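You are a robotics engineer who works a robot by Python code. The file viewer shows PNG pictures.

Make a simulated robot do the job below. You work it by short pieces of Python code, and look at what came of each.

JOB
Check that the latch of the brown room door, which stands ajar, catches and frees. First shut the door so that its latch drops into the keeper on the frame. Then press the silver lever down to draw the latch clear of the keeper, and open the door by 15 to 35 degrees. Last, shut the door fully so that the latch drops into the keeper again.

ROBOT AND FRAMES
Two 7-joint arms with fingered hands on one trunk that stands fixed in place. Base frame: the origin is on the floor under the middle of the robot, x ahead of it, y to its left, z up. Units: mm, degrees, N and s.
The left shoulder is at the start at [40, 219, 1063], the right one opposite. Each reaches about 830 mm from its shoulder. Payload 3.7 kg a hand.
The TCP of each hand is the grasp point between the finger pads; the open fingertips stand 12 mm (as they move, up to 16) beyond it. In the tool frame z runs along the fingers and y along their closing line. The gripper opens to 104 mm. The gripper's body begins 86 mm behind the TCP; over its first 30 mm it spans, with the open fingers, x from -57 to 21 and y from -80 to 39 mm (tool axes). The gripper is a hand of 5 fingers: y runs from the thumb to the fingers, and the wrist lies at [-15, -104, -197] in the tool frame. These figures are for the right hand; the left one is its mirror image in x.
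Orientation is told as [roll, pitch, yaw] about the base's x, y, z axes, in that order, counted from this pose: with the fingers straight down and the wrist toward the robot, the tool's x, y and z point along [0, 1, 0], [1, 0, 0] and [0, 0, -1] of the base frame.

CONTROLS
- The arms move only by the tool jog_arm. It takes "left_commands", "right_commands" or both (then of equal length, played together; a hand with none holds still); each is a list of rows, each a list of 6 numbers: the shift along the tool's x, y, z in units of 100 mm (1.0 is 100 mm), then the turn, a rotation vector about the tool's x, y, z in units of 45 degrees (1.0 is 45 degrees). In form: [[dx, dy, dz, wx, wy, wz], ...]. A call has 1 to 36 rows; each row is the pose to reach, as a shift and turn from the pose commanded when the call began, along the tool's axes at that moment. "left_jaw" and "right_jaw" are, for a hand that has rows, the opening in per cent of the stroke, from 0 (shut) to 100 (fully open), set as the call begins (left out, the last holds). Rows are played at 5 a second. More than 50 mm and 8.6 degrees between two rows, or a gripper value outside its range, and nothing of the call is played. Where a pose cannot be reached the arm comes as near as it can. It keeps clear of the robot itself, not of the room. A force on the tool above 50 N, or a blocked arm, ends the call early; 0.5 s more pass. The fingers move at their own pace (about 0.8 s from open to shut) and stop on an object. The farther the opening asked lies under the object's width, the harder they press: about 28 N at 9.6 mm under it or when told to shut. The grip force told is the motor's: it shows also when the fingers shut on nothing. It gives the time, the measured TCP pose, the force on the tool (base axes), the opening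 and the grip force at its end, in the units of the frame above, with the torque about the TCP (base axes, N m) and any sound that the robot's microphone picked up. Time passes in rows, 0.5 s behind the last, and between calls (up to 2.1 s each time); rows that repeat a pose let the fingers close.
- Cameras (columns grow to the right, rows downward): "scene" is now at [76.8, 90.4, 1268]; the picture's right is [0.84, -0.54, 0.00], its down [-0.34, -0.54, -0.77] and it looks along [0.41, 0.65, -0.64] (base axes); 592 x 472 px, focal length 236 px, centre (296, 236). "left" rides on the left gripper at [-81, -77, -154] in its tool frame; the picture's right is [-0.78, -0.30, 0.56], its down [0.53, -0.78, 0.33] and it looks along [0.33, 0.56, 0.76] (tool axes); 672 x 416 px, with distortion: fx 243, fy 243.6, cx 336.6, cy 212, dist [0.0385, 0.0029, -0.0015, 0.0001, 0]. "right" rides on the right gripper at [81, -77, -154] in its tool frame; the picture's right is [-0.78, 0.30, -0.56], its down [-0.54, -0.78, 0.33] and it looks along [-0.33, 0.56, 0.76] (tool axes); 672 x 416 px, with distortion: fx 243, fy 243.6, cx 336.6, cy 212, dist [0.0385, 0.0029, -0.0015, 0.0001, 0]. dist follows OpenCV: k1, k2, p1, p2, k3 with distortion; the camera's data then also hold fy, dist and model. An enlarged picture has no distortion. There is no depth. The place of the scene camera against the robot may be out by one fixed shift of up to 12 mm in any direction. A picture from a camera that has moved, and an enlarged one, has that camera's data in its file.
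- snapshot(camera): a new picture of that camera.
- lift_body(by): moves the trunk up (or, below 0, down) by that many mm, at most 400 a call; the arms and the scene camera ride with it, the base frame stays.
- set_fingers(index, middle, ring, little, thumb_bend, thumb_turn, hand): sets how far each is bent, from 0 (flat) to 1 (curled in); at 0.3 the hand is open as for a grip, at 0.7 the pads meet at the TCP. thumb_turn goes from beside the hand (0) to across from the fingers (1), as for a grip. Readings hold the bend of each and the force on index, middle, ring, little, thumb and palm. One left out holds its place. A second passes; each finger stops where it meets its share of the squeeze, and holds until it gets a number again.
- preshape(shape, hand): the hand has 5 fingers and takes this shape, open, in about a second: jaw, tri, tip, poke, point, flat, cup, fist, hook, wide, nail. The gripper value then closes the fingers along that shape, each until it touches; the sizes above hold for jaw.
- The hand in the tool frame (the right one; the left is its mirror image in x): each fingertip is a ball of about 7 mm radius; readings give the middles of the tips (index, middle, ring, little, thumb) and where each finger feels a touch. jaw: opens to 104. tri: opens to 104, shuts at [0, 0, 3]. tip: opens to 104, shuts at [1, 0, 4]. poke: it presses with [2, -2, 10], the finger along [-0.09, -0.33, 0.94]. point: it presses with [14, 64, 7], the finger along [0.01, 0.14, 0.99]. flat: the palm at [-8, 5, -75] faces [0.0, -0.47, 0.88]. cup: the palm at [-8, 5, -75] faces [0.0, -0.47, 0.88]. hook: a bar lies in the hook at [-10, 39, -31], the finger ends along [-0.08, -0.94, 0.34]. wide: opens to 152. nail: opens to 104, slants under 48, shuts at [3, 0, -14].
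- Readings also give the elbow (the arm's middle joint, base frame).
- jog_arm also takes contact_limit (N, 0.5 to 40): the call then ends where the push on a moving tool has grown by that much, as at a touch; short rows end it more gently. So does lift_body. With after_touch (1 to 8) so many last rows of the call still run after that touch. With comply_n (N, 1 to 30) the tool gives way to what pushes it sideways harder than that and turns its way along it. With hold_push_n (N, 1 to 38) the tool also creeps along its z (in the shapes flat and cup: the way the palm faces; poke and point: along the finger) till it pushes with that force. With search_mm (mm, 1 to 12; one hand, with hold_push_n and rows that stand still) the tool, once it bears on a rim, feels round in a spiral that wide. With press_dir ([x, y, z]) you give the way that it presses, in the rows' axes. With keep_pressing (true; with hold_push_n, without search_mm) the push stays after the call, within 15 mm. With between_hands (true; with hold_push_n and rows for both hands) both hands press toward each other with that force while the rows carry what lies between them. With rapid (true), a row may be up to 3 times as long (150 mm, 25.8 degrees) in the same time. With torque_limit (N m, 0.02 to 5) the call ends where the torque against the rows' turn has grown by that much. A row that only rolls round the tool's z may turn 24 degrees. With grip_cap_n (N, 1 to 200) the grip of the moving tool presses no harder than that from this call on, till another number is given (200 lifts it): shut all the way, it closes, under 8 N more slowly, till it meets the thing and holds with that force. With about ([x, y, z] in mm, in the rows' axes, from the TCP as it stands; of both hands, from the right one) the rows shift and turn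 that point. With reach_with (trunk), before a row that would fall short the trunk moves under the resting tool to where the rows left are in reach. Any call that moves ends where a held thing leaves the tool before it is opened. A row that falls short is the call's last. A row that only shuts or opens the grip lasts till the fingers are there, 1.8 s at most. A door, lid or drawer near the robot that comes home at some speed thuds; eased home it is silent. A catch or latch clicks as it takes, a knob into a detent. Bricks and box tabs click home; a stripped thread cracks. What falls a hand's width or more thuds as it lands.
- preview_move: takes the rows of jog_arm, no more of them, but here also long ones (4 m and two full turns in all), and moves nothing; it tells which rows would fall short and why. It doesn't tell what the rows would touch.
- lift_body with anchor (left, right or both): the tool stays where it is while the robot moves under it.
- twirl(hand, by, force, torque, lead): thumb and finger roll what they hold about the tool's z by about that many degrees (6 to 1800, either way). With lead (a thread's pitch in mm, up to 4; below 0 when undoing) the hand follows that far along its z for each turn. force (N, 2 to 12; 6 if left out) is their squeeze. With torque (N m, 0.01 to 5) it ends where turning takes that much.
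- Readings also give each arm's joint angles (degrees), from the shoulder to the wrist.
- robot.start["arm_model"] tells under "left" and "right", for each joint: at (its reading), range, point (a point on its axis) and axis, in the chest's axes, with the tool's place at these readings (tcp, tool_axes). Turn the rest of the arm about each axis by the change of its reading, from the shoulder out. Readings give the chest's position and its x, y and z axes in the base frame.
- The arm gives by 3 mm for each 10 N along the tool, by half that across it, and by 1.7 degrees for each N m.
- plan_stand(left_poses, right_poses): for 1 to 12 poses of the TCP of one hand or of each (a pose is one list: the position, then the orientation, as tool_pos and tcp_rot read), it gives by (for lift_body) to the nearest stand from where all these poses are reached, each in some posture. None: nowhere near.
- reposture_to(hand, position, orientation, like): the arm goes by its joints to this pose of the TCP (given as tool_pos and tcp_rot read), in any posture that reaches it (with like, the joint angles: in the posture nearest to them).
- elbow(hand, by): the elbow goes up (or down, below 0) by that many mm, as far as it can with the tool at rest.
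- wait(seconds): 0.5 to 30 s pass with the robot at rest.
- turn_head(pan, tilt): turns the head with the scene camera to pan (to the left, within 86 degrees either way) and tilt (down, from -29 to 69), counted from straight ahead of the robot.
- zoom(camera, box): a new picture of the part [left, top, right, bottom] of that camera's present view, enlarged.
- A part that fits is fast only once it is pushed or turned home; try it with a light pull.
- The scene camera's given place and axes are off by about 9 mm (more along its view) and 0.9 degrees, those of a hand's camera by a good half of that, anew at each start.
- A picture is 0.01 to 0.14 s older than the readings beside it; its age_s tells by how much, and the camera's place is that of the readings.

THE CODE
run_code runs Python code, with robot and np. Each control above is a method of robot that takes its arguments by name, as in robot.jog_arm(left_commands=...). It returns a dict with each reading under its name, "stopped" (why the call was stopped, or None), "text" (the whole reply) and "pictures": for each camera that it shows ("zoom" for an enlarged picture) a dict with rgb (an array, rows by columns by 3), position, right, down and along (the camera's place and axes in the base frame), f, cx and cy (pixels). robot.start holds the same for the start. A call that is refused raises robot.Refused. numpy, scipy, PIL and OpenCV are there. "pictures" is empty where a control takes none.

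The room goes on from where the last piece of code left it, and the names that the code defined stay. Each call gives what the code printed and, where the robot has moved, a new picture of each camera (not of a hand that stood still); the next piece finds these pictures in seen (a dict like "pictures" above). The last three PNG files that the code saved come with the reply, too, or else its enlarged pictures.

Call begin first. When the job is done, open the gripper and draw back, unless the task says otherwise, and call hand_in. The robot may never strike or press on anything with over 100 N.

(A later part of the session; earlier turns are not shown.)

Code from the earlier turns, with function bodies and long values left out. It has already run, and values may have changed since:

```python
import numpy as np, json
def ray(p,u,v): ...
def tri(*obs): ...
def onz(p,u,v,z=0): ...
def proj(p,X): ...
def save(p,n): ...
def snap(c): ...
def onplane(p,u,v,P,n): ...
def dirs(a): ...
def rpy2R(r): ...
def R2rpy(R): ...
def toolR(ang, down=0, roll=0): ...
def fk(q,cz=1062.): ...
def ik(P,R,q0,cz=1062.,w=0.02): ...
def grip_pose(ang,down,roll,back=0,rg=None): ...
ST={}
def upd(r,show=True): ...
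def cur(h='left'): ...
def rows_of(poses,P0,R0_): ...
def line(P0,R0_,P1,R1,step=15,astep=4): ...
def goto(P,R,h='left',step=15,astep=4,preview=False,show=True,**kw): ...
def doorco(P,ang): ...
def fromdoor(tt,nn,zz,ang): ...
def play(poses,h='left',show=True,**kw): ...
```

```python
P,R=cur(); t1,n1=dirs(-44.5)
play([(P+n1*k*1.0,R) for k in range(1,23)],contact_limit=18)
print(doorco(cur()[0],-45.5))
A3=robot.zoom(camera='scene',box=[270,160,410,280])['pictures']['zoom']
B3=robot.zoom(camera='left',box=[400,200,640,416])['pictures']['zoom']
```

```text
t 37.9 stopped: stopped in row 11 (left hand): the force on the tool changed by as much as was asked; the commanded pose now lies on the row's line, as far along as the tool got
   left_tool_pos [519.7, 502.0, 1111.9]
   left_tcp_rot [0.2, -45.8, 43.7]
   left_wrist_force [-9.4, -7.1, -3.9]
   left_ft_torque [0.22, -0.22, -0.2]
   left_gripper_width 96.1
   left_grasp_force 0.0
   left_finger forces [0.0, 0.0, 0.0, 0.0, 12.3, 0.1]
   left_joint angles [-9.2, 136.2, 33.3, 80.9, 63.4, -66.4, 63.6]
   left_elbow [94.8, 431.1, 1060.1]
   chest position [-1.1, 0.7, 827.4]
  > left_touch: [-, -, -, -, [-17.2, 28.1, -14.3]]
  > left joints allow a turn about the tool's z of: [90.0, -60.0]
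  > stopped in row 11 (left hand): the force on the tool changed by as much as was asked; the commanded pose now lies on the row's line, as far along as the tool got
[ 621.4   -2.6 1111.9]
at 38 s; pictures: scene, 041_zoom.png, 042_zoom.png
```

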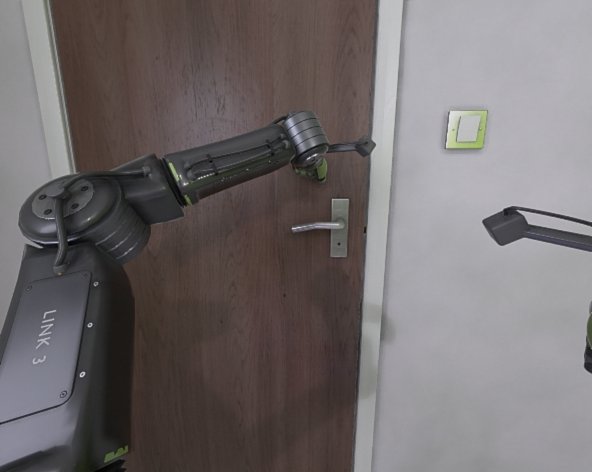

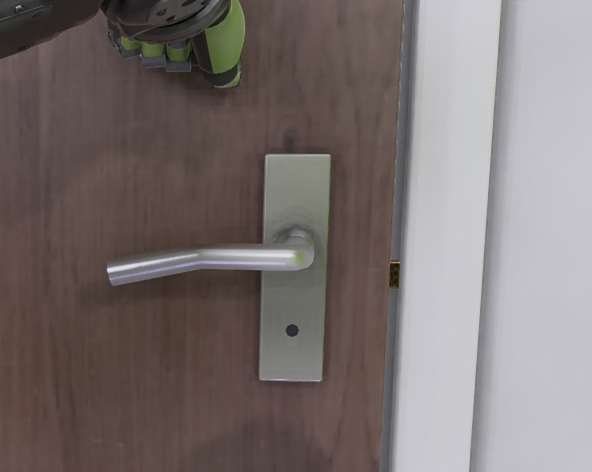

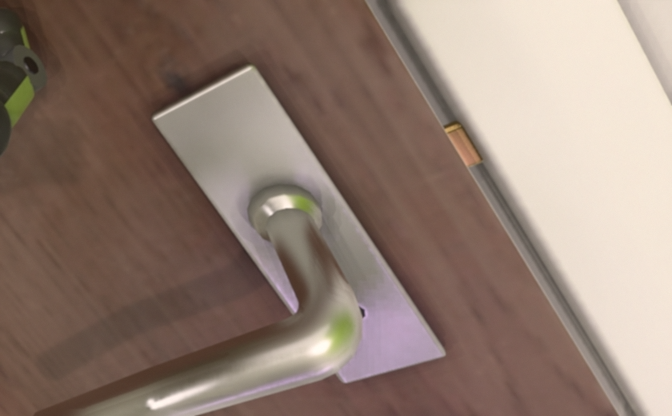

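```python
P,R=cur()
play([(P+n1*k*1.0,R) for k in range(1,29)],contact_limit=25)
print(doorco(cur()[0],-45.5))
A3=robot.zoom(camera='scene',box=[270,160,410,280])['pictures']['zoom']
B3=robot.zoom(camera='left',box=[400,200,640,416])['pictures']['zoom']
```

```text
t 42.0 stopped: stopped in row 18 (left hand): the force on the tool changed by as much as was asked; the commanded pose now lies on the row's line, as far along as the tool got
   left_tool_pos [524.1, 503.7, 1113.0]
   left_tcp_rot [0.3, -46.8, 42.6]
   left_wrist_force [-13.8, -9.6, -4.8]
   left_ft_torque [0.31, -0.32, -0.24]
   left_gripper_width 96.1
   left_grasp_force 0.1
   left_finger forces [0.0, 0.0, 0.0, 0.0, 16.9, 0.0]
   left_joint angles [-9.7, 135.7, 33.3, 80.4, 62.5, -64.4, 63.4]
   left_elbow [96.4, 431.3, 1056.1]
   chest position [-1.2, 0.5, 827.7]
  > left_touch: [-, -, -, -, [-16.1, 26.9, -15.1]]
  > left joints allow a turn about the tool's z of: [90.0, -60.0]
  > stopped in row 18 (left hand): the force on the tool changed by as much as was asked; the commanded pose now lies on the row's line, as far along as the tool got
[ 623.3    1.8 1113. ]
at 42 s; pictures: scene, left, 045_zoom.png, 046_zoom.png
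```

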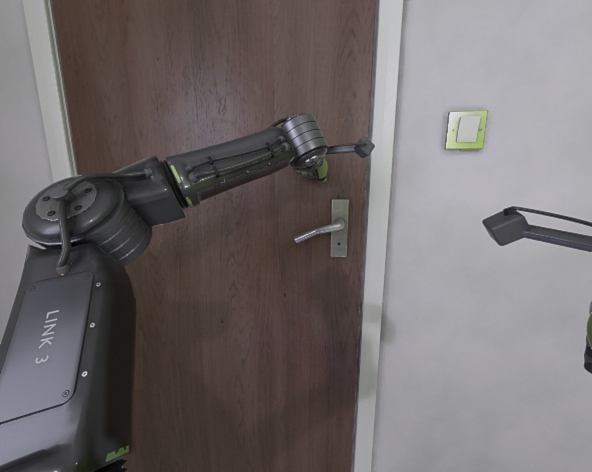

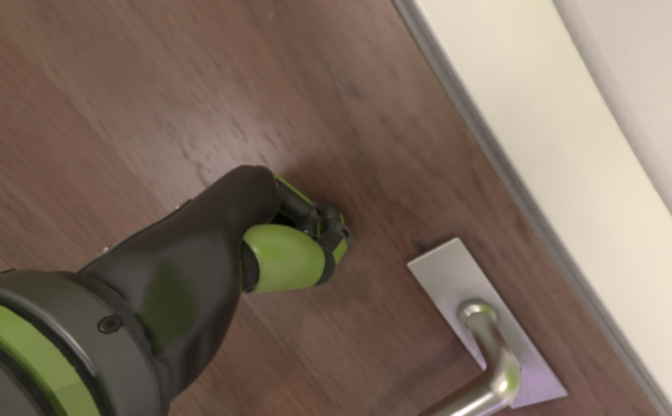

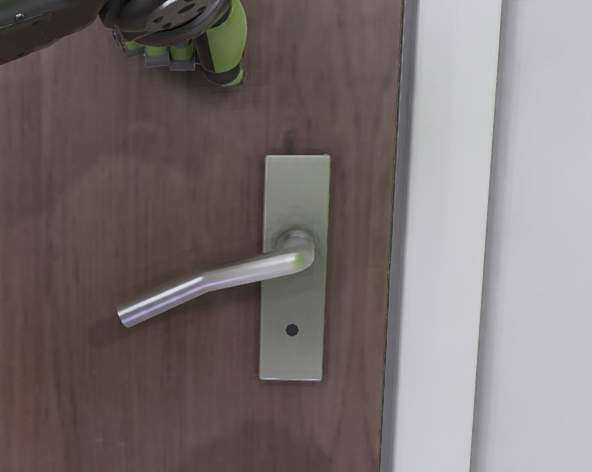

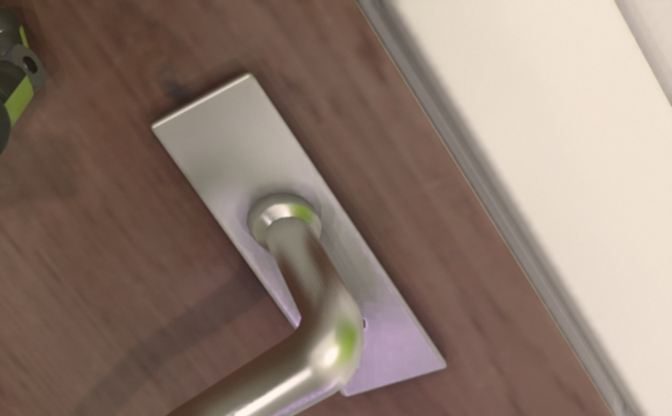

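```python
def extra(r): return [l for l in r['text'].split('\n') if not l.startswith(('left','right','time','trunk','chest','head','at '))]
for i in range(12):
    P,R=cur()
    r=play([(P+n1*1.0,R),(P+n1*2.0,R)],show=False)
    F=np.array(r['left_wrist_force'])
    print(i,doorco(cur()[0],-45.5),round(-F@n1,1),r['left_finger forces'],extra(r))
    if r['stopped'] or -F@n1>41 or 'click' in r['text']: break
A3=robot.zoom(camera='scene',box=[270,160,410,280])['pictures']['zoom']
B3=robot.zoom(camera='left',box=[400,200,640,416])['pictures']['zoom']
```

```text
0 [ 622.8    0.5 1115.3] 16.5 [0.0, 0.0, 0.0, 0.0, 17.0, 0.1] []
1 [ 623.2    2.8 1116.2] 17.0 [0.0, 0.0, 0.0, 0.0, 17.9, 0.0] []
2 [ 624.     3.7 1117.4] 22.3 [0.0, 0.0, 0.0, 0.0, 21.9, 0.0] []
3 [ 624.2    2.9 1119.6] 27.5 [0.0, 0.0, 0.1, 0.0, 28.1, 0.1] []
4 [ 623.6    4.1 1119.4] 31.4 [0.0, 0.0, 0.0, 0.0, 32.1, 0.1] []
5 [ 623.8    4.3 1119.6] 35.6 [0.1, 0.1, 0.0, 0.0, 36.4, 0.0] []
6 [ 622.2    5.  1117.9] 40.6 [0.0, 0.1, 0.1, 0.0, 41.1, 0.0] []
7 [ 624.3    7.4 1118.2] 44.1 [0.1, 0.0, 0.1, 0.0, 44.5, 0.0] []
at 49 s; pictures: scene, left, 056_zoom.png, 057_zoom.png
```

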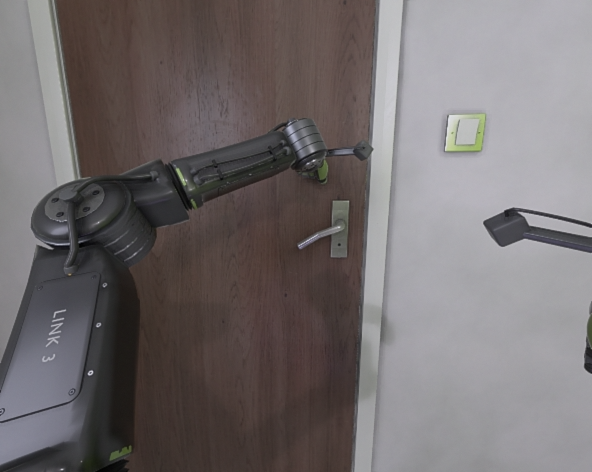

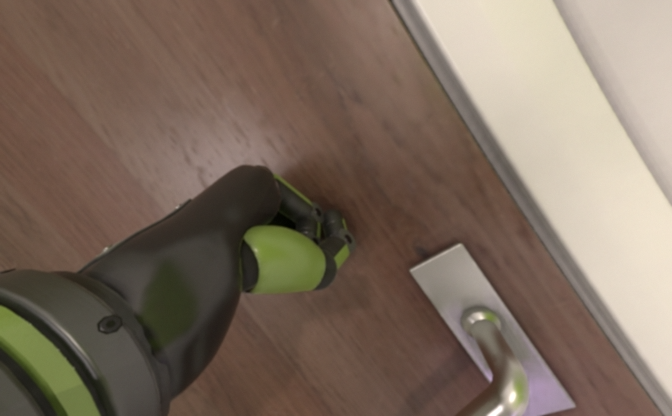

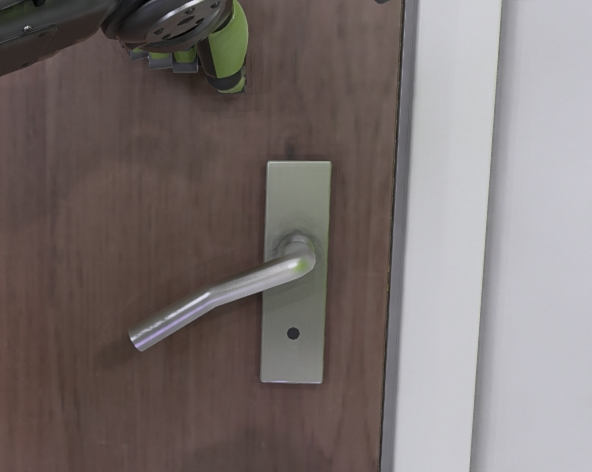

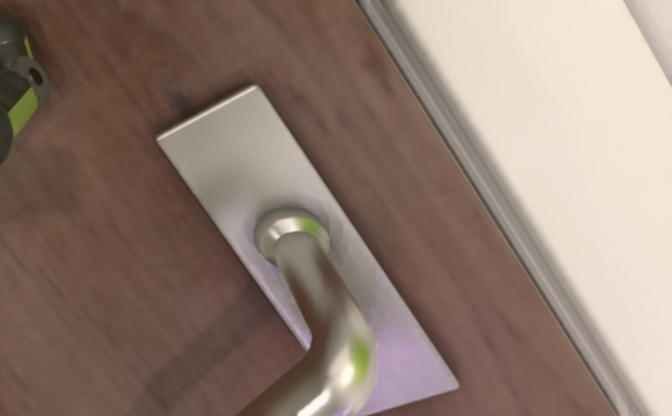

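```python
P,R=cur()
r=play([(P-n1*k*1.5,R) for k in range(1,25)]+[(P-n1*(36+k*5),R) for k in range(1,9)])
print(doorco(cur()[0],-45.5))
A4=robot.zoom(camera='scene',box=[270,160,410,280])['pictures']['zoom']
B4=robot.zoom(camera='left',box=[340,170,600,400])['pictures']['zoom']
```

```text
t 55.6 stopped: None
   left_tool_pos [487.6, 465.2, 1114.7]
   left_tcp_rot [0.1, -46.1, 43.5]
   left_wrist_force [-0.1, -0.2, -0.3]
   left_ft_torque [0.0, 0.0, 0.01]
   left_gripper_width 96.1
   left_grasp_force 0.1
   left_finger forces [0.0, 0.0, 0.0, 0.0, 0.0, 0.1]
   left_joint angles [-3.4, 136.5, 33.8, 89.8, 64.3, -72.7, 66.7]
   left_elbow [70.9, 429.1, 1065.9]
   chest position [-0.2, 0.5, 826.6]
  > left joints allow a turn about the tool's z of: [110.0, -60.0]
  > heard: thud
[ 625.1  -51.3 1114.7]
at 56 s; pictures: scene, right, left, 060_zoom.png, 061_zoom.png
```

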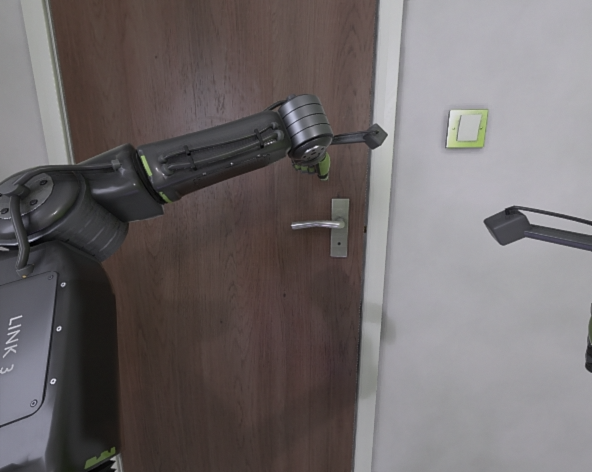

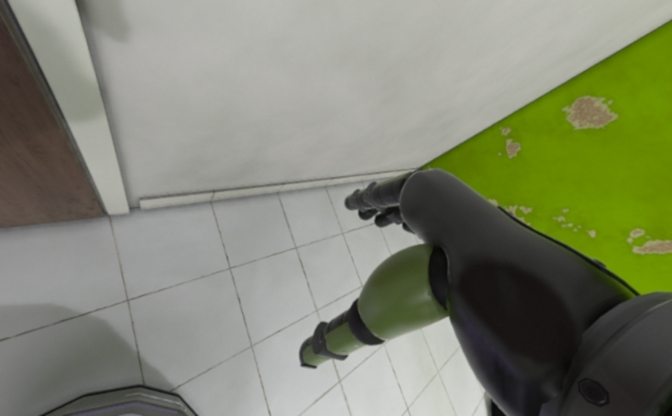

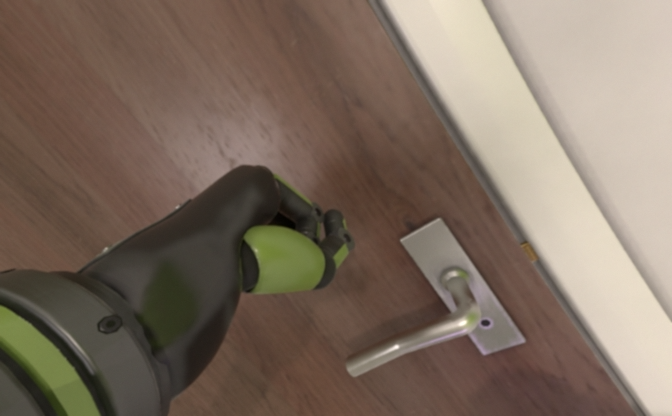

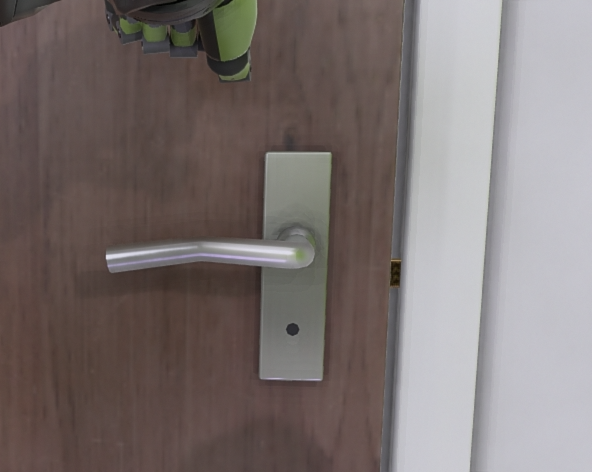

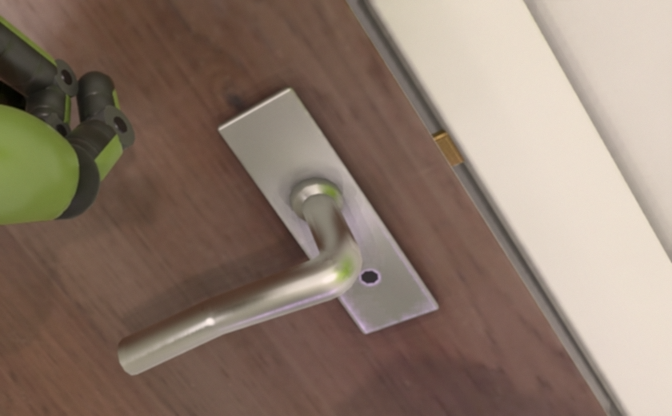

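```python
TS=683; ZS=1022; NL=-50; RG=70
P,R=cur()
goto(fromdoor(615,-110,1100,-45.1),toolR(-45.1,45),show=False)
upd(robot.preshape(shape='jaw',hand='left'),False)
Pg,Rg=grip_pose(-45.1,45,0,back=55)
r=goto(Pg,Rg,left_jaw=52,step=8)
print(r['left_fingertips'])
B5=robot.zoom(camera='left',box=[300,170,560,400])['pictures']['zoom']
A5=robot.zoom(camera='scene',box=[270,160,410,280])['pictures']['zoom']
```

```text
t 59.6 stopped: None
   left_tool_pos [456.5, 450.9, 1061.0]
   left_tcp_rot [-0.3, -45.0, 45.1]
   left_wrist_force [-0.2, 0.6, -0.8]
   left_ft_torque [0.03, -0.02, -0.02]
   left_gripper_width 53.5
   left_grasp_force 0.0
   left_finger forces [0.0, 0.0, 0.0, 0.0, 0.0, 0.0]
   left_joint angles [2.2, 131.8, 30.6, 105.4, 61.0, -79.6, 75.5]
   left_elbow [50.9, 449.4, 1051.2]
   chest position [-0.2, 0.6, 826.6]
  > left joints allow a turn about the tool's z of: [150.0, -70.0]
[[-5.6, 34.0, 4.2], [10.8, 33.9, 4.6], [27.4, 34.6, 0.4], [42.6, 36.0, -13.8], [0.4, -35.0, 3.2]]
at 60 s; pictures: scene, left, 066_zoom.png, 067_zoom.png
```

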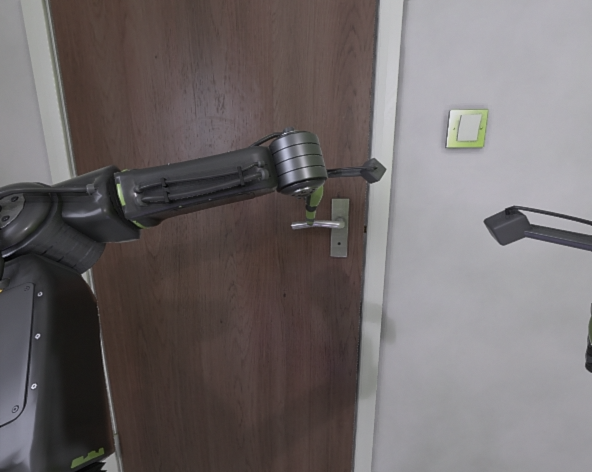

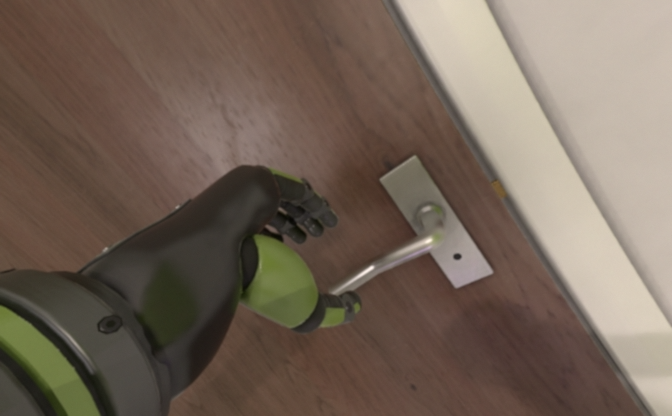

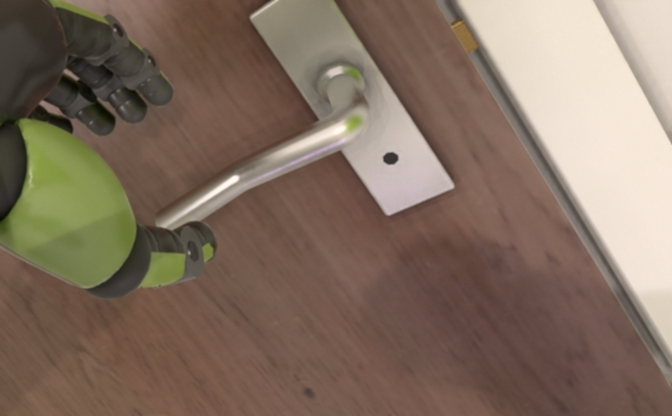

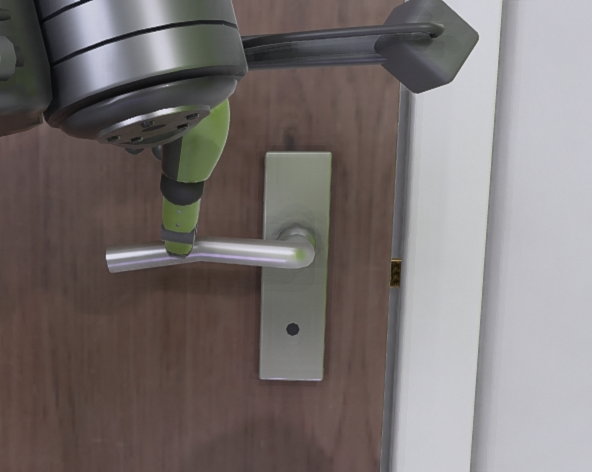

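```python
pts={'TL':[(B4,218,127),(B5,250,17)],'BR':[(B4,439,309),(B5,455,187)],'BL':[(B4,365,335),(B5,387,215)],
'key':[(B4,370,276),(B5,391,158)],'bend':[(B4,212,320),(B5,240,179)],'elbow':[(B4,338,268),(B5,346,122)],'rose':[(B4,316,200),(B5,340,84)]}
for k,o in pts.items():
    X,e=tri(*o);print(k,doorco(X,-45.1),e)
P,R=cur()
for f in r['left_fingertips']:
    X=P+R@np.array(f);print(doorco(X,-45.1),proj(B5,X),proj(A5,X))
for nm,uv in [('tip',(108,261)),('bend',(199,250)),('elbow',(296,254))]:
    print(nm,doorco(onplane(A5,*uv,fromdoor(600,-48,0,-45.1),dirs(-45.1)[1]),-45.1))
```

```text
TL [ 663.     2.4 1077.8] [0.3, 0.3]
BR [702.1  -0.9 927.8] [0.6, 0.6]
BL [661.5  -2.9 931.1] [0.3, 0.3]
key [682.3   0.4 961.5] [0.3, 0.3]
bend [ 618.6  -53.1 1020.8] [0.9, 0.9]
elbow [ 678.2  -53.8 1020.4] [0.2, 0.2]
rose [ 682.6   -1.6 1017.6] [0.3, 0.3]
[ 618.5  -60.7 1082.1] [161.9  89.9] [177.5 150.7]
[ 602.1  -60.5 1081.7] [136.3 108.2] [148.7 151.4]
[ 585.4  -63.  1085.1] [105.2 122.1] [119.4 145.4]
[ 570.2  -72.  1096.1] [ 61.5 128. ] [ 91.2 125.6]
[ 612.6 -110.2 1034. ] [199.4 238.6] [165.7 244.9]
tip [ 577.7  -48.  1016.7]
bend [ 631.9  -48.  1023.7]
elbow [ 689.1  -48.  1021.8]
at 60 s; pictures: none, as the robot has not moved
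```

```python
TS=682.5; ZS=1020.5; NL=-51; RG=70
Pg,Rg=grip_pose(-45.1,45,0,back=-4)
r=goto(Pg,Rg,step=5,contact_limit=5)
if not r['stopped']:
    r=upd(robot.jog_arm(left_commands=[[0]*6]*6,left_jaw=0))
    print(r['left_fingertips'])
print(doorco(cur()[0],-45.1))
B6=robot.zoom(camera='left',box=[240,120,500,340])['pictures']['zoom']
A6=robot.zoom(camera='scene',box=[270,160,410,280])['pictures']['zoom']
```

```text
t 62.5 stopped: None
   left_tool_pos [483.5, 478.0, 1018.7]
   left_tcp_rot [-0.2, -45.0, 45.2]
   left_wrist_force [0.3, -0.3, -0.4]
   left_ft_torque [-0.01, 0.01, 0.01]
   left_gripper_width 53.6
   left_grasp_force 0.1
   left_finger forces [0.1, 0.0, 0.1, 0.0, 0.1, 0.0]
   left_joint angles [-1.7, 127.7, 26.8, 106.3, 53.7, -75.9, 79.4]
   left_elbow [66.1, 465.4, 1028.6]
   chest position [-0.1, 0.7, 826.6]
  > left joints allow a turn about the tool's z of: [160.0, -80.0]
t 65.5 stopped: None
   left_tool_pos [485.3, 477.5, 1014.1]
   left_tcp_rot [1.3, -45.0, 44.0]
   left_wrist_force [0.5, -1.7, -1.7]
   left_ft_torque [0.51, 0.33, 0.02]
   left_gripper_width 1.2
   left_grasp_force 28.4
   left_finger forces [11.9, 5.2, 3.7, 12.3, 28.6, 0.1]
   left_joint angles [-1.8, 127.8, 26.5, 106.7, 53.4, -75.9, 78.9]
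   left_elbow [62.3, 464.9, 1030.5]
   chest position [0.5, 2.6, 826.9]
  > left_mean force: [-0.04, 0.02, 0.08]
  > left_touch: [[-4.8, 5.2, -7.0], [13.4, 3.4, -1.9], [27.4, 5.9, -1.8], [45.0, 3.4, -6.9], [-0.7, -8.0, -7.9]]
  > right_mean force: [0.12, -0.12, 0.03]
  > left joints allow a turn about the tool's z of: [160.0, -80.0]
[[-5.1, 3.9, 2.4], [12.4, 3.1, 4.3], [27.4, 9.9, 0.1], [44.4, 5.0, -11.6], [0.4, -9.3, 1.9]]
[ 614.4  -48.6 1014.1]
at 66 s; pictures: scene, left, 071_zoom.png, 072_zoom.png
```

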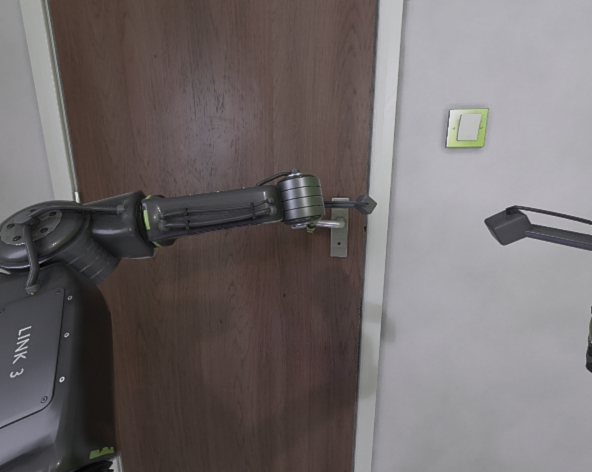

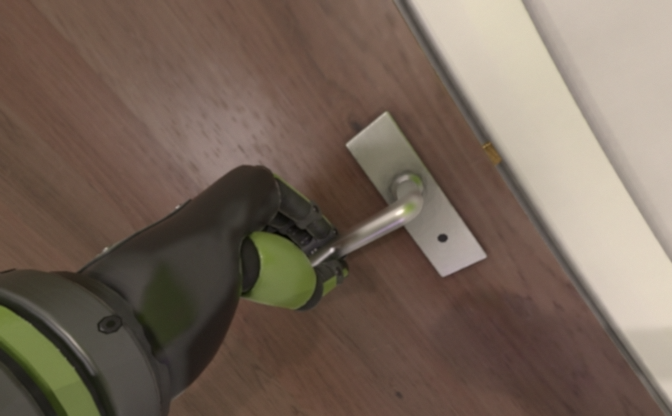

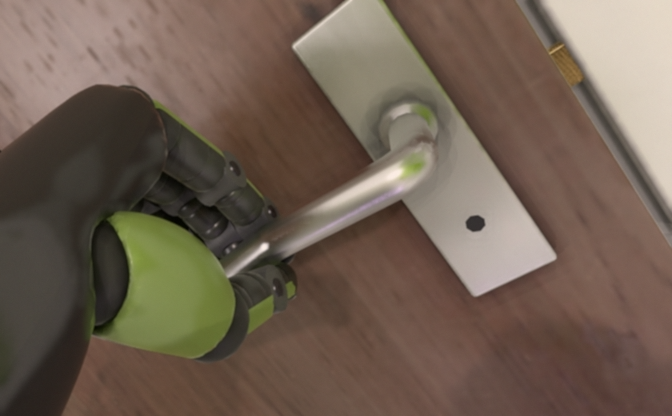

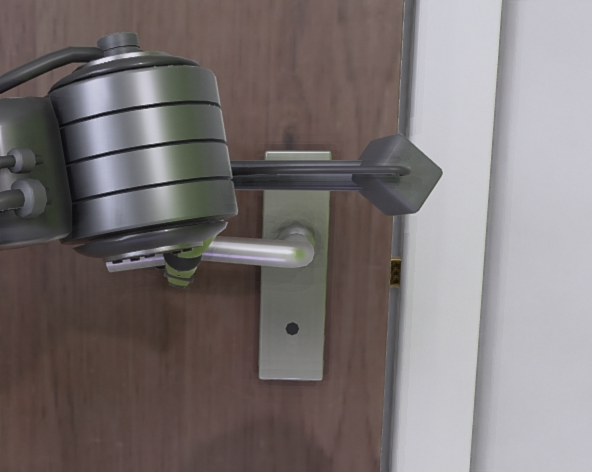

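```python
CMD=[Pg.copy(),Rg.copy()]
def cplay(poses,show=False,**kw):
    r=upd(robot.jog_arm(left_commands=rows_of(poses,*CMD),**kw),show)
    if r['stopped']: CMD[0],CMD[1]=cur()
    else: CMD[0],CMD[1]=poses[-1][0].copy(),poses[-1][1].copy()
    return r
def rep(r,ang):
    t,n=dirs(ang);F=np.array(r['left_wrist_force']);T=np.array(r['left_ft_torque']);P=cur()[0]
    S=fromdoor(TS,NL,ZS,ang);M=(T+np.cross((P-S)/1000,F))@n
    print('pos',doorco(P,ang),'F t,n,z',np.array([F@t,F@n,F[2]]),'M %.2f'%M,'ff',r['left_finger forces'],'w',r['left_gripper_width'],r['stopped'],extra(r))
GP=lambda ang,roll: grip_pose(ang,45,roll,back=-4)
roll=0
for tgt in (10,20,28,34):
    r=cplay([GP(-45.1,x) for x in np.linspace(roll,tgt,5)[1:]]); roll=tgt
    print(tgt,end=' ');rep(r,-45.1)
    if r['stopped'] or np.linalg.norm(r['left_wrist_force'])>25: break
B7=robot.zoom(camera='left',box=[280,60,560,320])['pictures']['zoom']
A7=robot.zoom(camera='scene',box=[270,160,410,280])['pictures']['zoom']
```

```text
10 pos [ 613.8  -49.3 1004.8] F t,n,z [-0.8  0.5 -3. ] M 0.40 ff [11.3, 5.9, 4.8, 14.7, 30.0, 0.1] w 0.3 None []
20 pos [616.2 -48.9 995.1] F t,n,z [-2.7 -0.3 -0.4] M 0.42 ff [11.9, 4.5, 5.3, 8.4, 25.1, 0.1] w 0.4 None []
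28 pos [623.5 -49.8 986.3] F t,n,z [-2.5  0.3 -0.1] M 0.45 ff [13.5, 3.8, 4.6, 8.0, 24.7, 0.0] w 1.1 None []
34 pos [627.5 -48.6 979.8] F t,n,z [-2.1  1.4 -0.3] M 0.56 ff [8.2, 2.2, 5.7, 12.1, 25.1, 0.0] w 0.0 None []
at 71 s; pictures: scene, left, 078_zoom.png, 079_zoom.png
```

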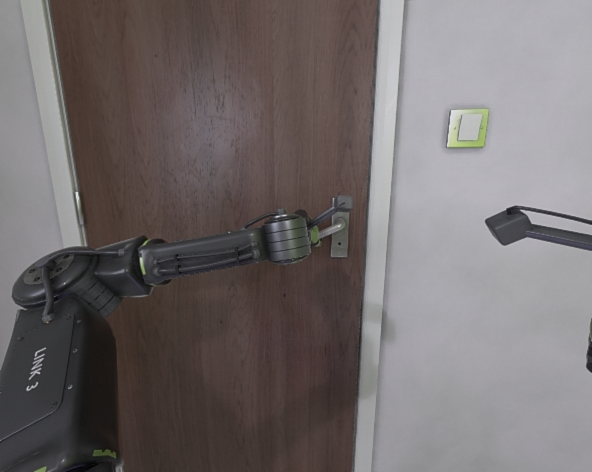

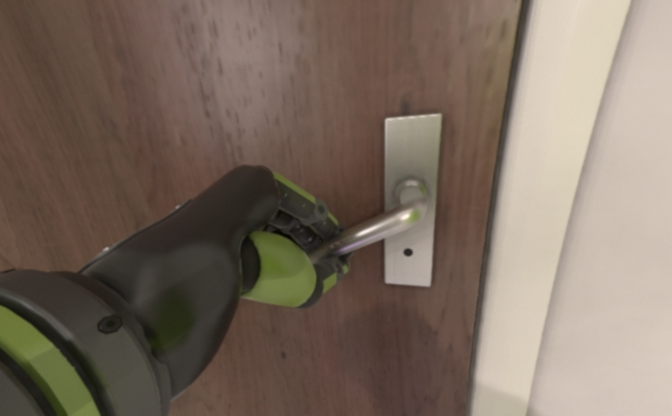

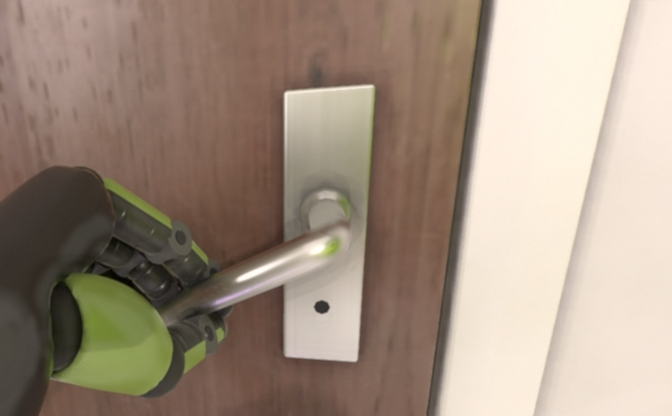

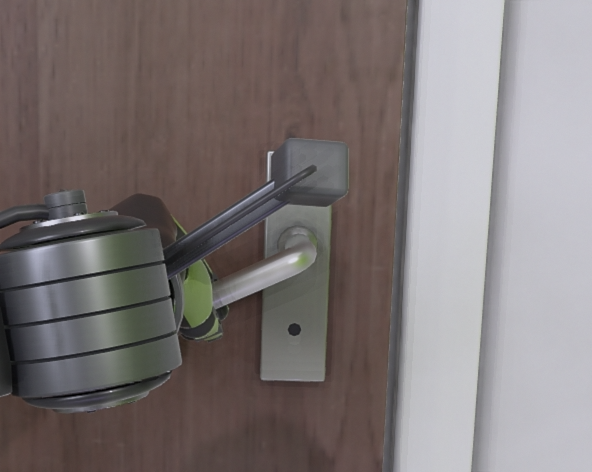

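```python
def Mof(r,ang):
    t,n=dirs(ang);F=np.array(r['left_wrist_force']);T=np.array(r['left_ft_torque']);P=cur()[0]
    return (T+np.cross((P-fromdoor(TS,NL,ZS,ang))/1000,F))@n
for tgt in (37,40,43,46):
    r=cplay([GP(-45.1,x) for x in np.linspace(roll,tgt,3)[1:]]); roll=tgt
    print(tgt,end=' ');rep(r,-45.1)
    if r['stopped'] or Mof(r,-45.1)>0.85: break
A7=robot.zoom(camera='scene',box=[270,160,410,280])['pictures']['zoom']
```

```text
37 pos [629.8 -50.2 975.5] F t,n,z [-1.1  1.   0.2] M 0.55 ff [4.6, 5.1, 4.6, 12.0, 24.2, 0.0] w 0.0 None []
40 pos [632.2 -49.2 972.8] F t,n,z [-2.  -0.1 -0.5] M 0.51 ff [6.7, 0.0, 3.7, 11.5, 27.5, 0.0] w 0.0 None []
43 pos [634.3 -49.3 969.8] F t,n,z [-2.   0.7 -0.5] M 0.55 ff [6.2, 4.4, 3.0, 11.4, 26.6, 0.0] w 0.0 None []
46 pos [636.3 -49.4 972.1] F t,n,z [-2.5  0.9 -0.6] M 0.75 ff [6.0, 5.7, 1.8, 14.1, 27.9, 0.0] w 0.0 None []
at 75 s; pictures: scene, left, 085_zoom.png
```

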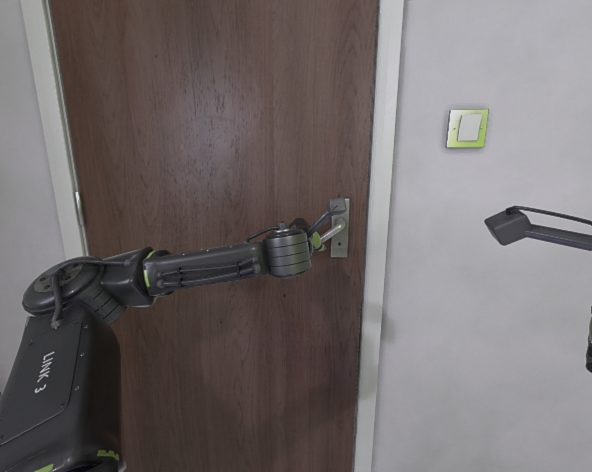

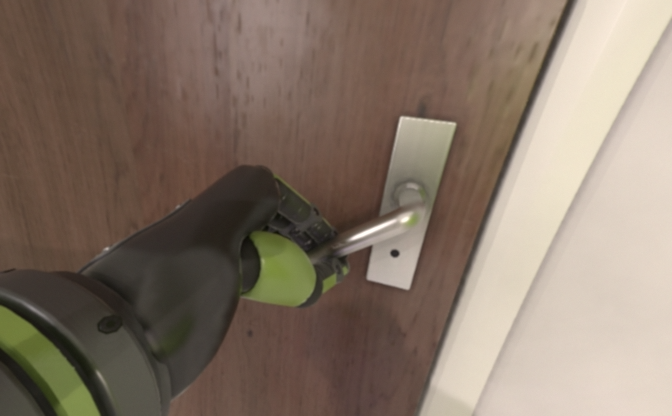

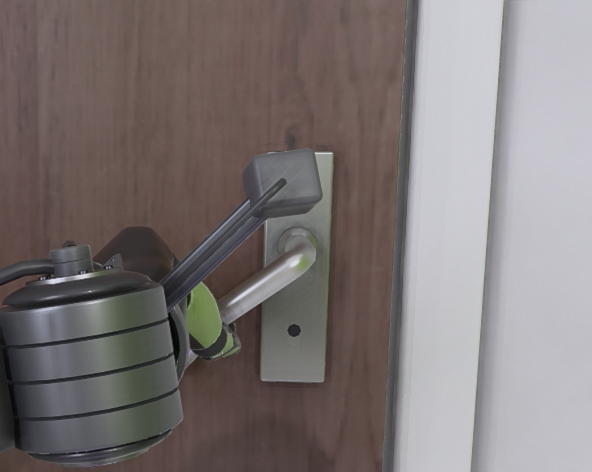

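```python
ang=-45.1; roll=45
for i in range(12):
    na=ang+0.3
    r=cplay([GP(x,roll) for x in np.linspace(ang,na,4)[1:]]); ang=na
    print(round(ang,2),end=' ');rep(r,-45.1)
    if r['stopped'] or -np.array(r['left_wrist_force'])@dirs(ang)[1]>9: break
A8=robot.zoom(camera='scene',box=[270,160,410,280])['pictures']['zoom']
```

```text
-44.8 pos [637.  -46.7 970. ] F t,n,z [2.3 0.4 0.1] M 0.39 ff [6.3, 6.4, 1.9, 10.6, 28.5, 0.1] w 0.0 None []
-44.5 pos [635.8 -44.5 968.9] F t,n,z [1.8 0.1 0.8] M 0.42 ff [6.2, 6.2, 1.4, 10.4, 28.5, 0.0] w 0.0 None []
-44.2 pos [637.2 -40.3 968.4] F t,n,z [ 2.5 -0.2  1.3] M 0.40 ff [4.3, 8.9, 0.8, 10.5, 27.4, 0.0] w 0.0 None []
-43.9 pos [637.5 -36.3 969.9] F t,n,z [ 3.5 -0.6  1.2] M 0.34 ff [4.1, 8.3, 0.8, 9.9, 26.9, 0.0] w 0.0 None []
-43.6 pos [636.9 -33.  969. ] F t,n,z [ 2.3 -0.1 -0.3] M 0.39 ff [3.9, 8.1, 1.2, 10.7, 27.6, 0.1] w 0.0 None ['heard: click']
-43.3 pos [636.5 -29.8 969.5] F t,n,z [ 4.2 -0.2  0.6] M 0.27 ff [4.2, 8.0, 1.3, 10.2, 28.4, 0.0] w 0.0 None []
-43.0 pos [637.2 -25.5 969.6] F t,n,z [ 1.3 -0.8  1. ] M 0.44 ff [4.0, 7.7, 0.9, 10.4, 27.8, 0.0] w 0.0 None []
-42.7 pos [636.8 -27.4 969.5] F t,n,z [ 1.1 -6.5  0.6] M 0.44 ff [3.6, 6.7, 0.5, 10.3, 31.1, 0.0] w 0.0 None []
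-42.4 pos [638.  -25.3 969.3] F t,n,z [  0.8 -13.2   0.9] M 0.53 ff [2.3, 5.8, 0.4, 11.8, 34.9, 0.1] w 0.0 None []
at 84 s; pictures: scene, left, 096_zoom.png
```

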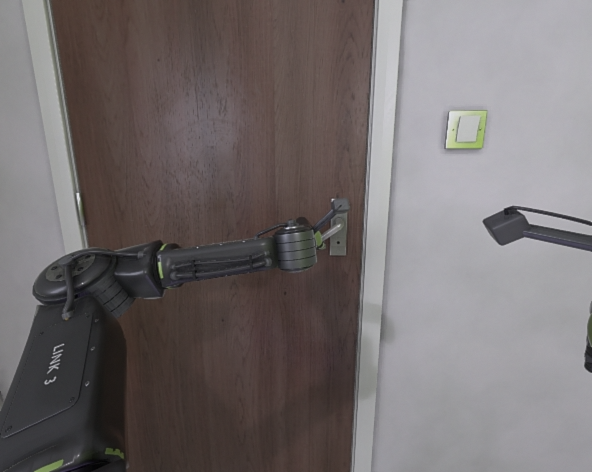

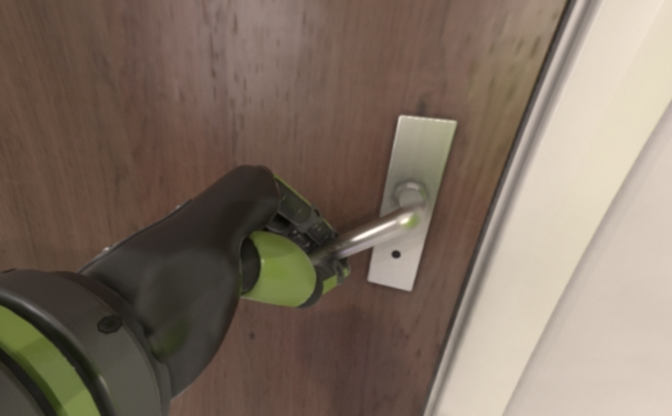

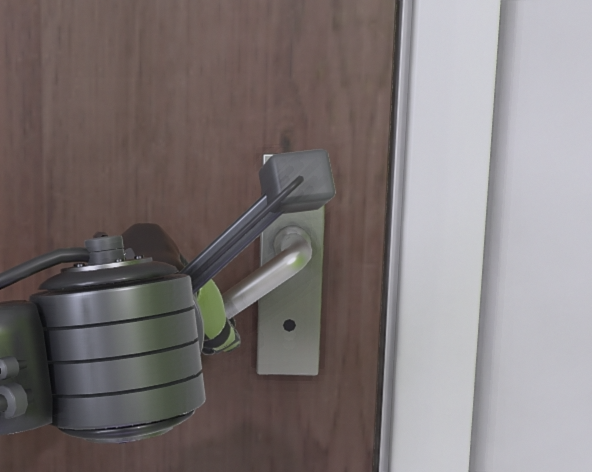

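```python
ang=-42.8
r=cplay([GP(-42.6,roll),GP(ang,roll)]);rep(r,-43.05)
for tgt in (32,20,10,2):
    r=cplay([GP(ang,x) for x in np.linspace(roll,tgt,6)[1:]]); roll=tgt
    print(tgt,end=' ');rep(r,-43.05)
    if r['stopped']: break
B9=robot.zoom(camera='left',box=[300,60,580,320])['pictures']['zoom']
A9=robot.zoom(camera='scene',box=[270,160,410,280])['pictures']['zoom']
```

```text
pos [635.9 -49.3 970.4] F t,n,z [ 1.1 -5.1  1.5] M 0.45 ff [2.1, 4.6, 1.5, 9.9, 28.5, 0.1] w 0.0 None []
32 pos [627.  -47.9 980.4] F t,n,z [ 2.6 -4.5  0.7] M 0.35 ff [4.1, 0.0, 1.7, 9.6, 30.8, 0.0] w 0.0 None []
20 pos [618.3 -48.6 993.8] F t,n,z [ 2.8 -3.3 -0.5] M 0.25 ff [3.7, 0.0, 3.0, 9.4, 31.2, 0.0] w 0.0 None []
10 pos [ 616.1  -48.6 1004.6] F t,n,z [ 3.8 -4.8  0. ] M 0.27 ff [3.5, 0.0, 3.0, 8.4, 9.7, 0.0] w 0.0 None []
2 pos [ 613.9  -48.8 1013. ] F t,n,z [ 1.2 -5.1 -0.1] M 0.21 ff [2.6, 0.0, 3.3, 7.6, 11.7, 0.1] w 0.0 None ['heard: thud']
at 91 s; pictures: scene, left, 103_zoom.png, 104_zoom.png
```

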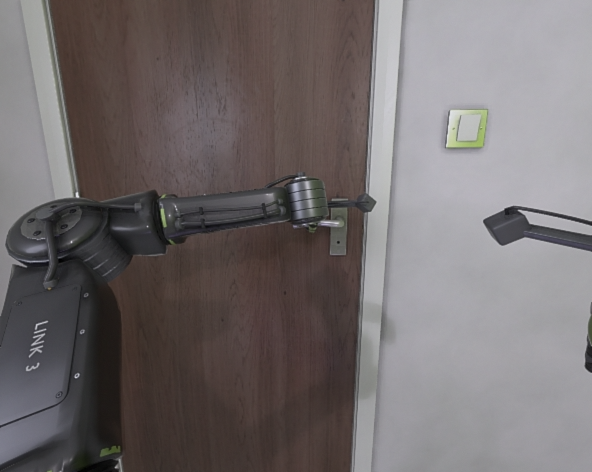

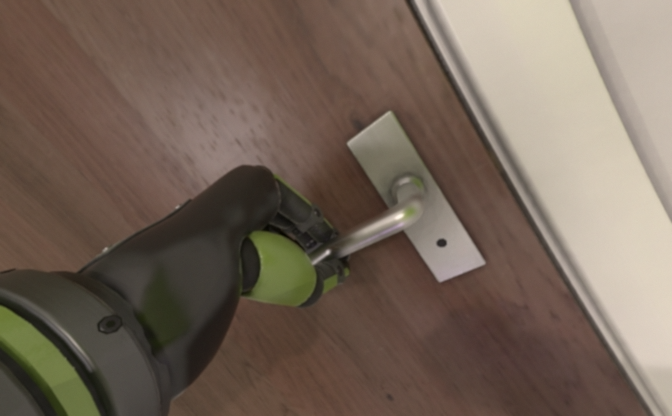

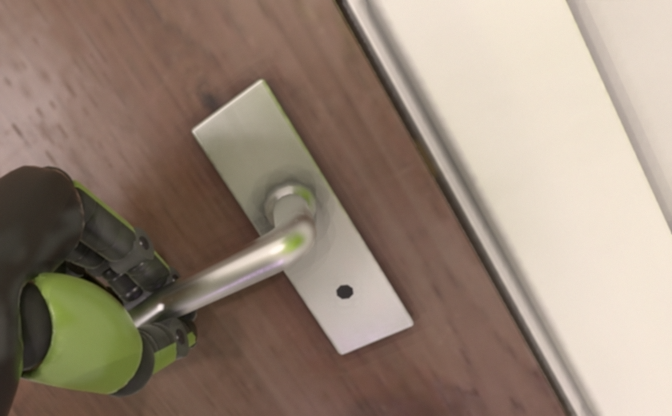

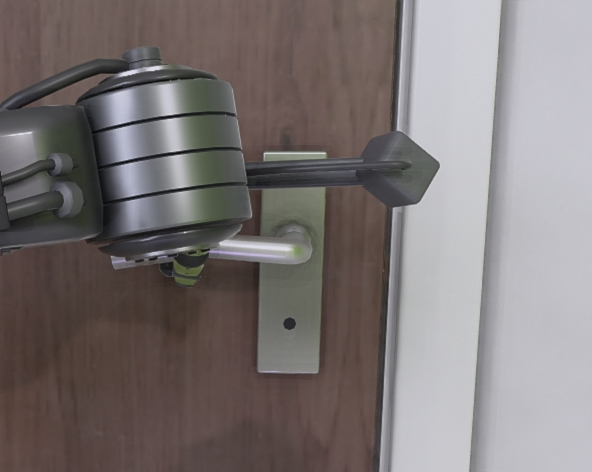

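```python
r=cplay([GP(ang,1),GP(ang,0)]);roll=0
for i in range(8):
    na=ang-0.25
    r=cplay([GP(x,roll) for x in np.linspace(ang,na,4)[1:]]); ang=na
    print(round(ang,2),end=' ');rep(r,-43.05)
    if r['stopped'] or np.array(r['left_wrist_force'])@dirs(ang)[1]>5: break
print(r['left_fingertips'],r.get('left_touch'),r['left_grasp_force'])
A10=robot.zoom(camera='scene',box=[270,160,410,280])['pictures']['zoom']
```

```text
-43.05 pos [ 613.7  -49.  1013. ] F t,n,z [ 2.8 -0.2 -2.4] M -0.06 ff [3.2, 0.1, 4.6, 6.1, 9.9, 0.0] w 0.0 None []
-43.3 pos [ 614.2  -50.4 1013. ] F t,n,z [ 2.8  2.6 -1. ] M 0.06 ff [3.8, 0.0, 5.0, 6.9, 29.2, 0.0] w 0.0 None []
-43.55 pos [ 614.2  -50.8 1012.9] F t,n,z [ 5.1  7.9 -0.5] M 0.14 ff [4.8, 5.9, 5.7, 7.6, 6.3, 0.1] w 0.0 None []
[[-6.3, 0.0, 2.0], [8.8, -3.6, 1.0], [26.1, 5.4, -1.1], [42.4, 8.3, -13.6], [-0.9, -7.4, 3.3]] [[-5.8, 5.4, -13.7], [7.0, -2.3, -3.1], [27.2, 2.3, -3.7], [42.1, 4.6, -11.3], [-2.1, -10.5, -17.4]] 28.3
at 94 s; pictures: scene, 110_zoom.png
```

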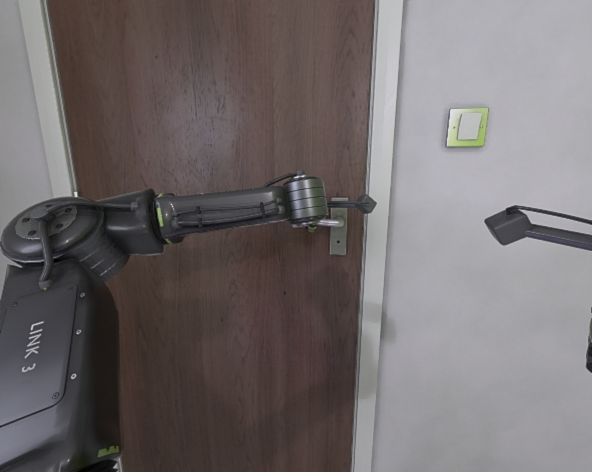

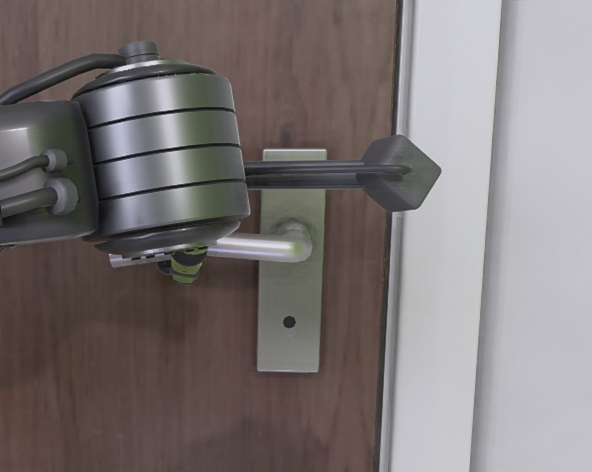

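```python
A_SHUT=-43.05
r=cplay([GP(-43.3,0),GP(A_SHUT,0)]);ang=A_SHUT;rep(r,A_SHUT)
r=cplay([GP(ang,0)]*5,left_jaw=50);rep(r,A_SHUT)
r=cplay([grip_pose(ang,45,0,back=x) for x in np.linspace(2,55,8)]);rep(r,A_SHUT)
r=upd(robot.wait(seconds=1.5),False)
ASH=robot.zoom(camera='scene',box=[270,160,410,280])['pictures']['zoom']
BSH=robot.zoom(camera='left',box=[300,110,580,350])['pictures']['zoom']
SSH=snap('scene'); RSH=snap('right')
poses=[GP(ang,0),GP(ang,22),GP(ang,44),GP(-47,44),GP(-48,22),GP(-48,0)]+[GP(x,0) for x in (-52,-56,-60,-63,-66,-68)]
print(robot.preview_move(left_commands=rows_of(poses,*CMD))['text'])
```

```text
pos [ 613.2  -49.  1013.5] F t,n,z [ 3.7 -0.5 -2.7] M -0.03 ff [3.6, 0.0, 4.3, 6.2, 10.2, 0.1] w 0.0 None []
pos [ 615.   -49.1 1012. ] F t,n,z [ 0.8 -0.  -0.3] M -0.05 ff [0.0, 0.0, 0.0, 0.0, 0.0, 0.0] w 51.5 None []
pos [ 614.5  -91.3 1059.3] F t,n,z [ 0.5  1.5 -0.2] M -0.01 ff [0.0, 0.0, 0.0, 0.0, 0.0, 0.1] w 51.5 None []
every row is in reach
left fingertips at the last pose, as now bent (base frame): [[297.0, 363.0, 1038.0], [291.0, 379.0, 1038.0], [282.0, 393.0, 1040.0], [271.0, 405.0, 1051.0], [251.0, 351.0, 991.0]]
at 102 s; pictures: scene, left, 116_zoom.png, 117_zoom.png
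```

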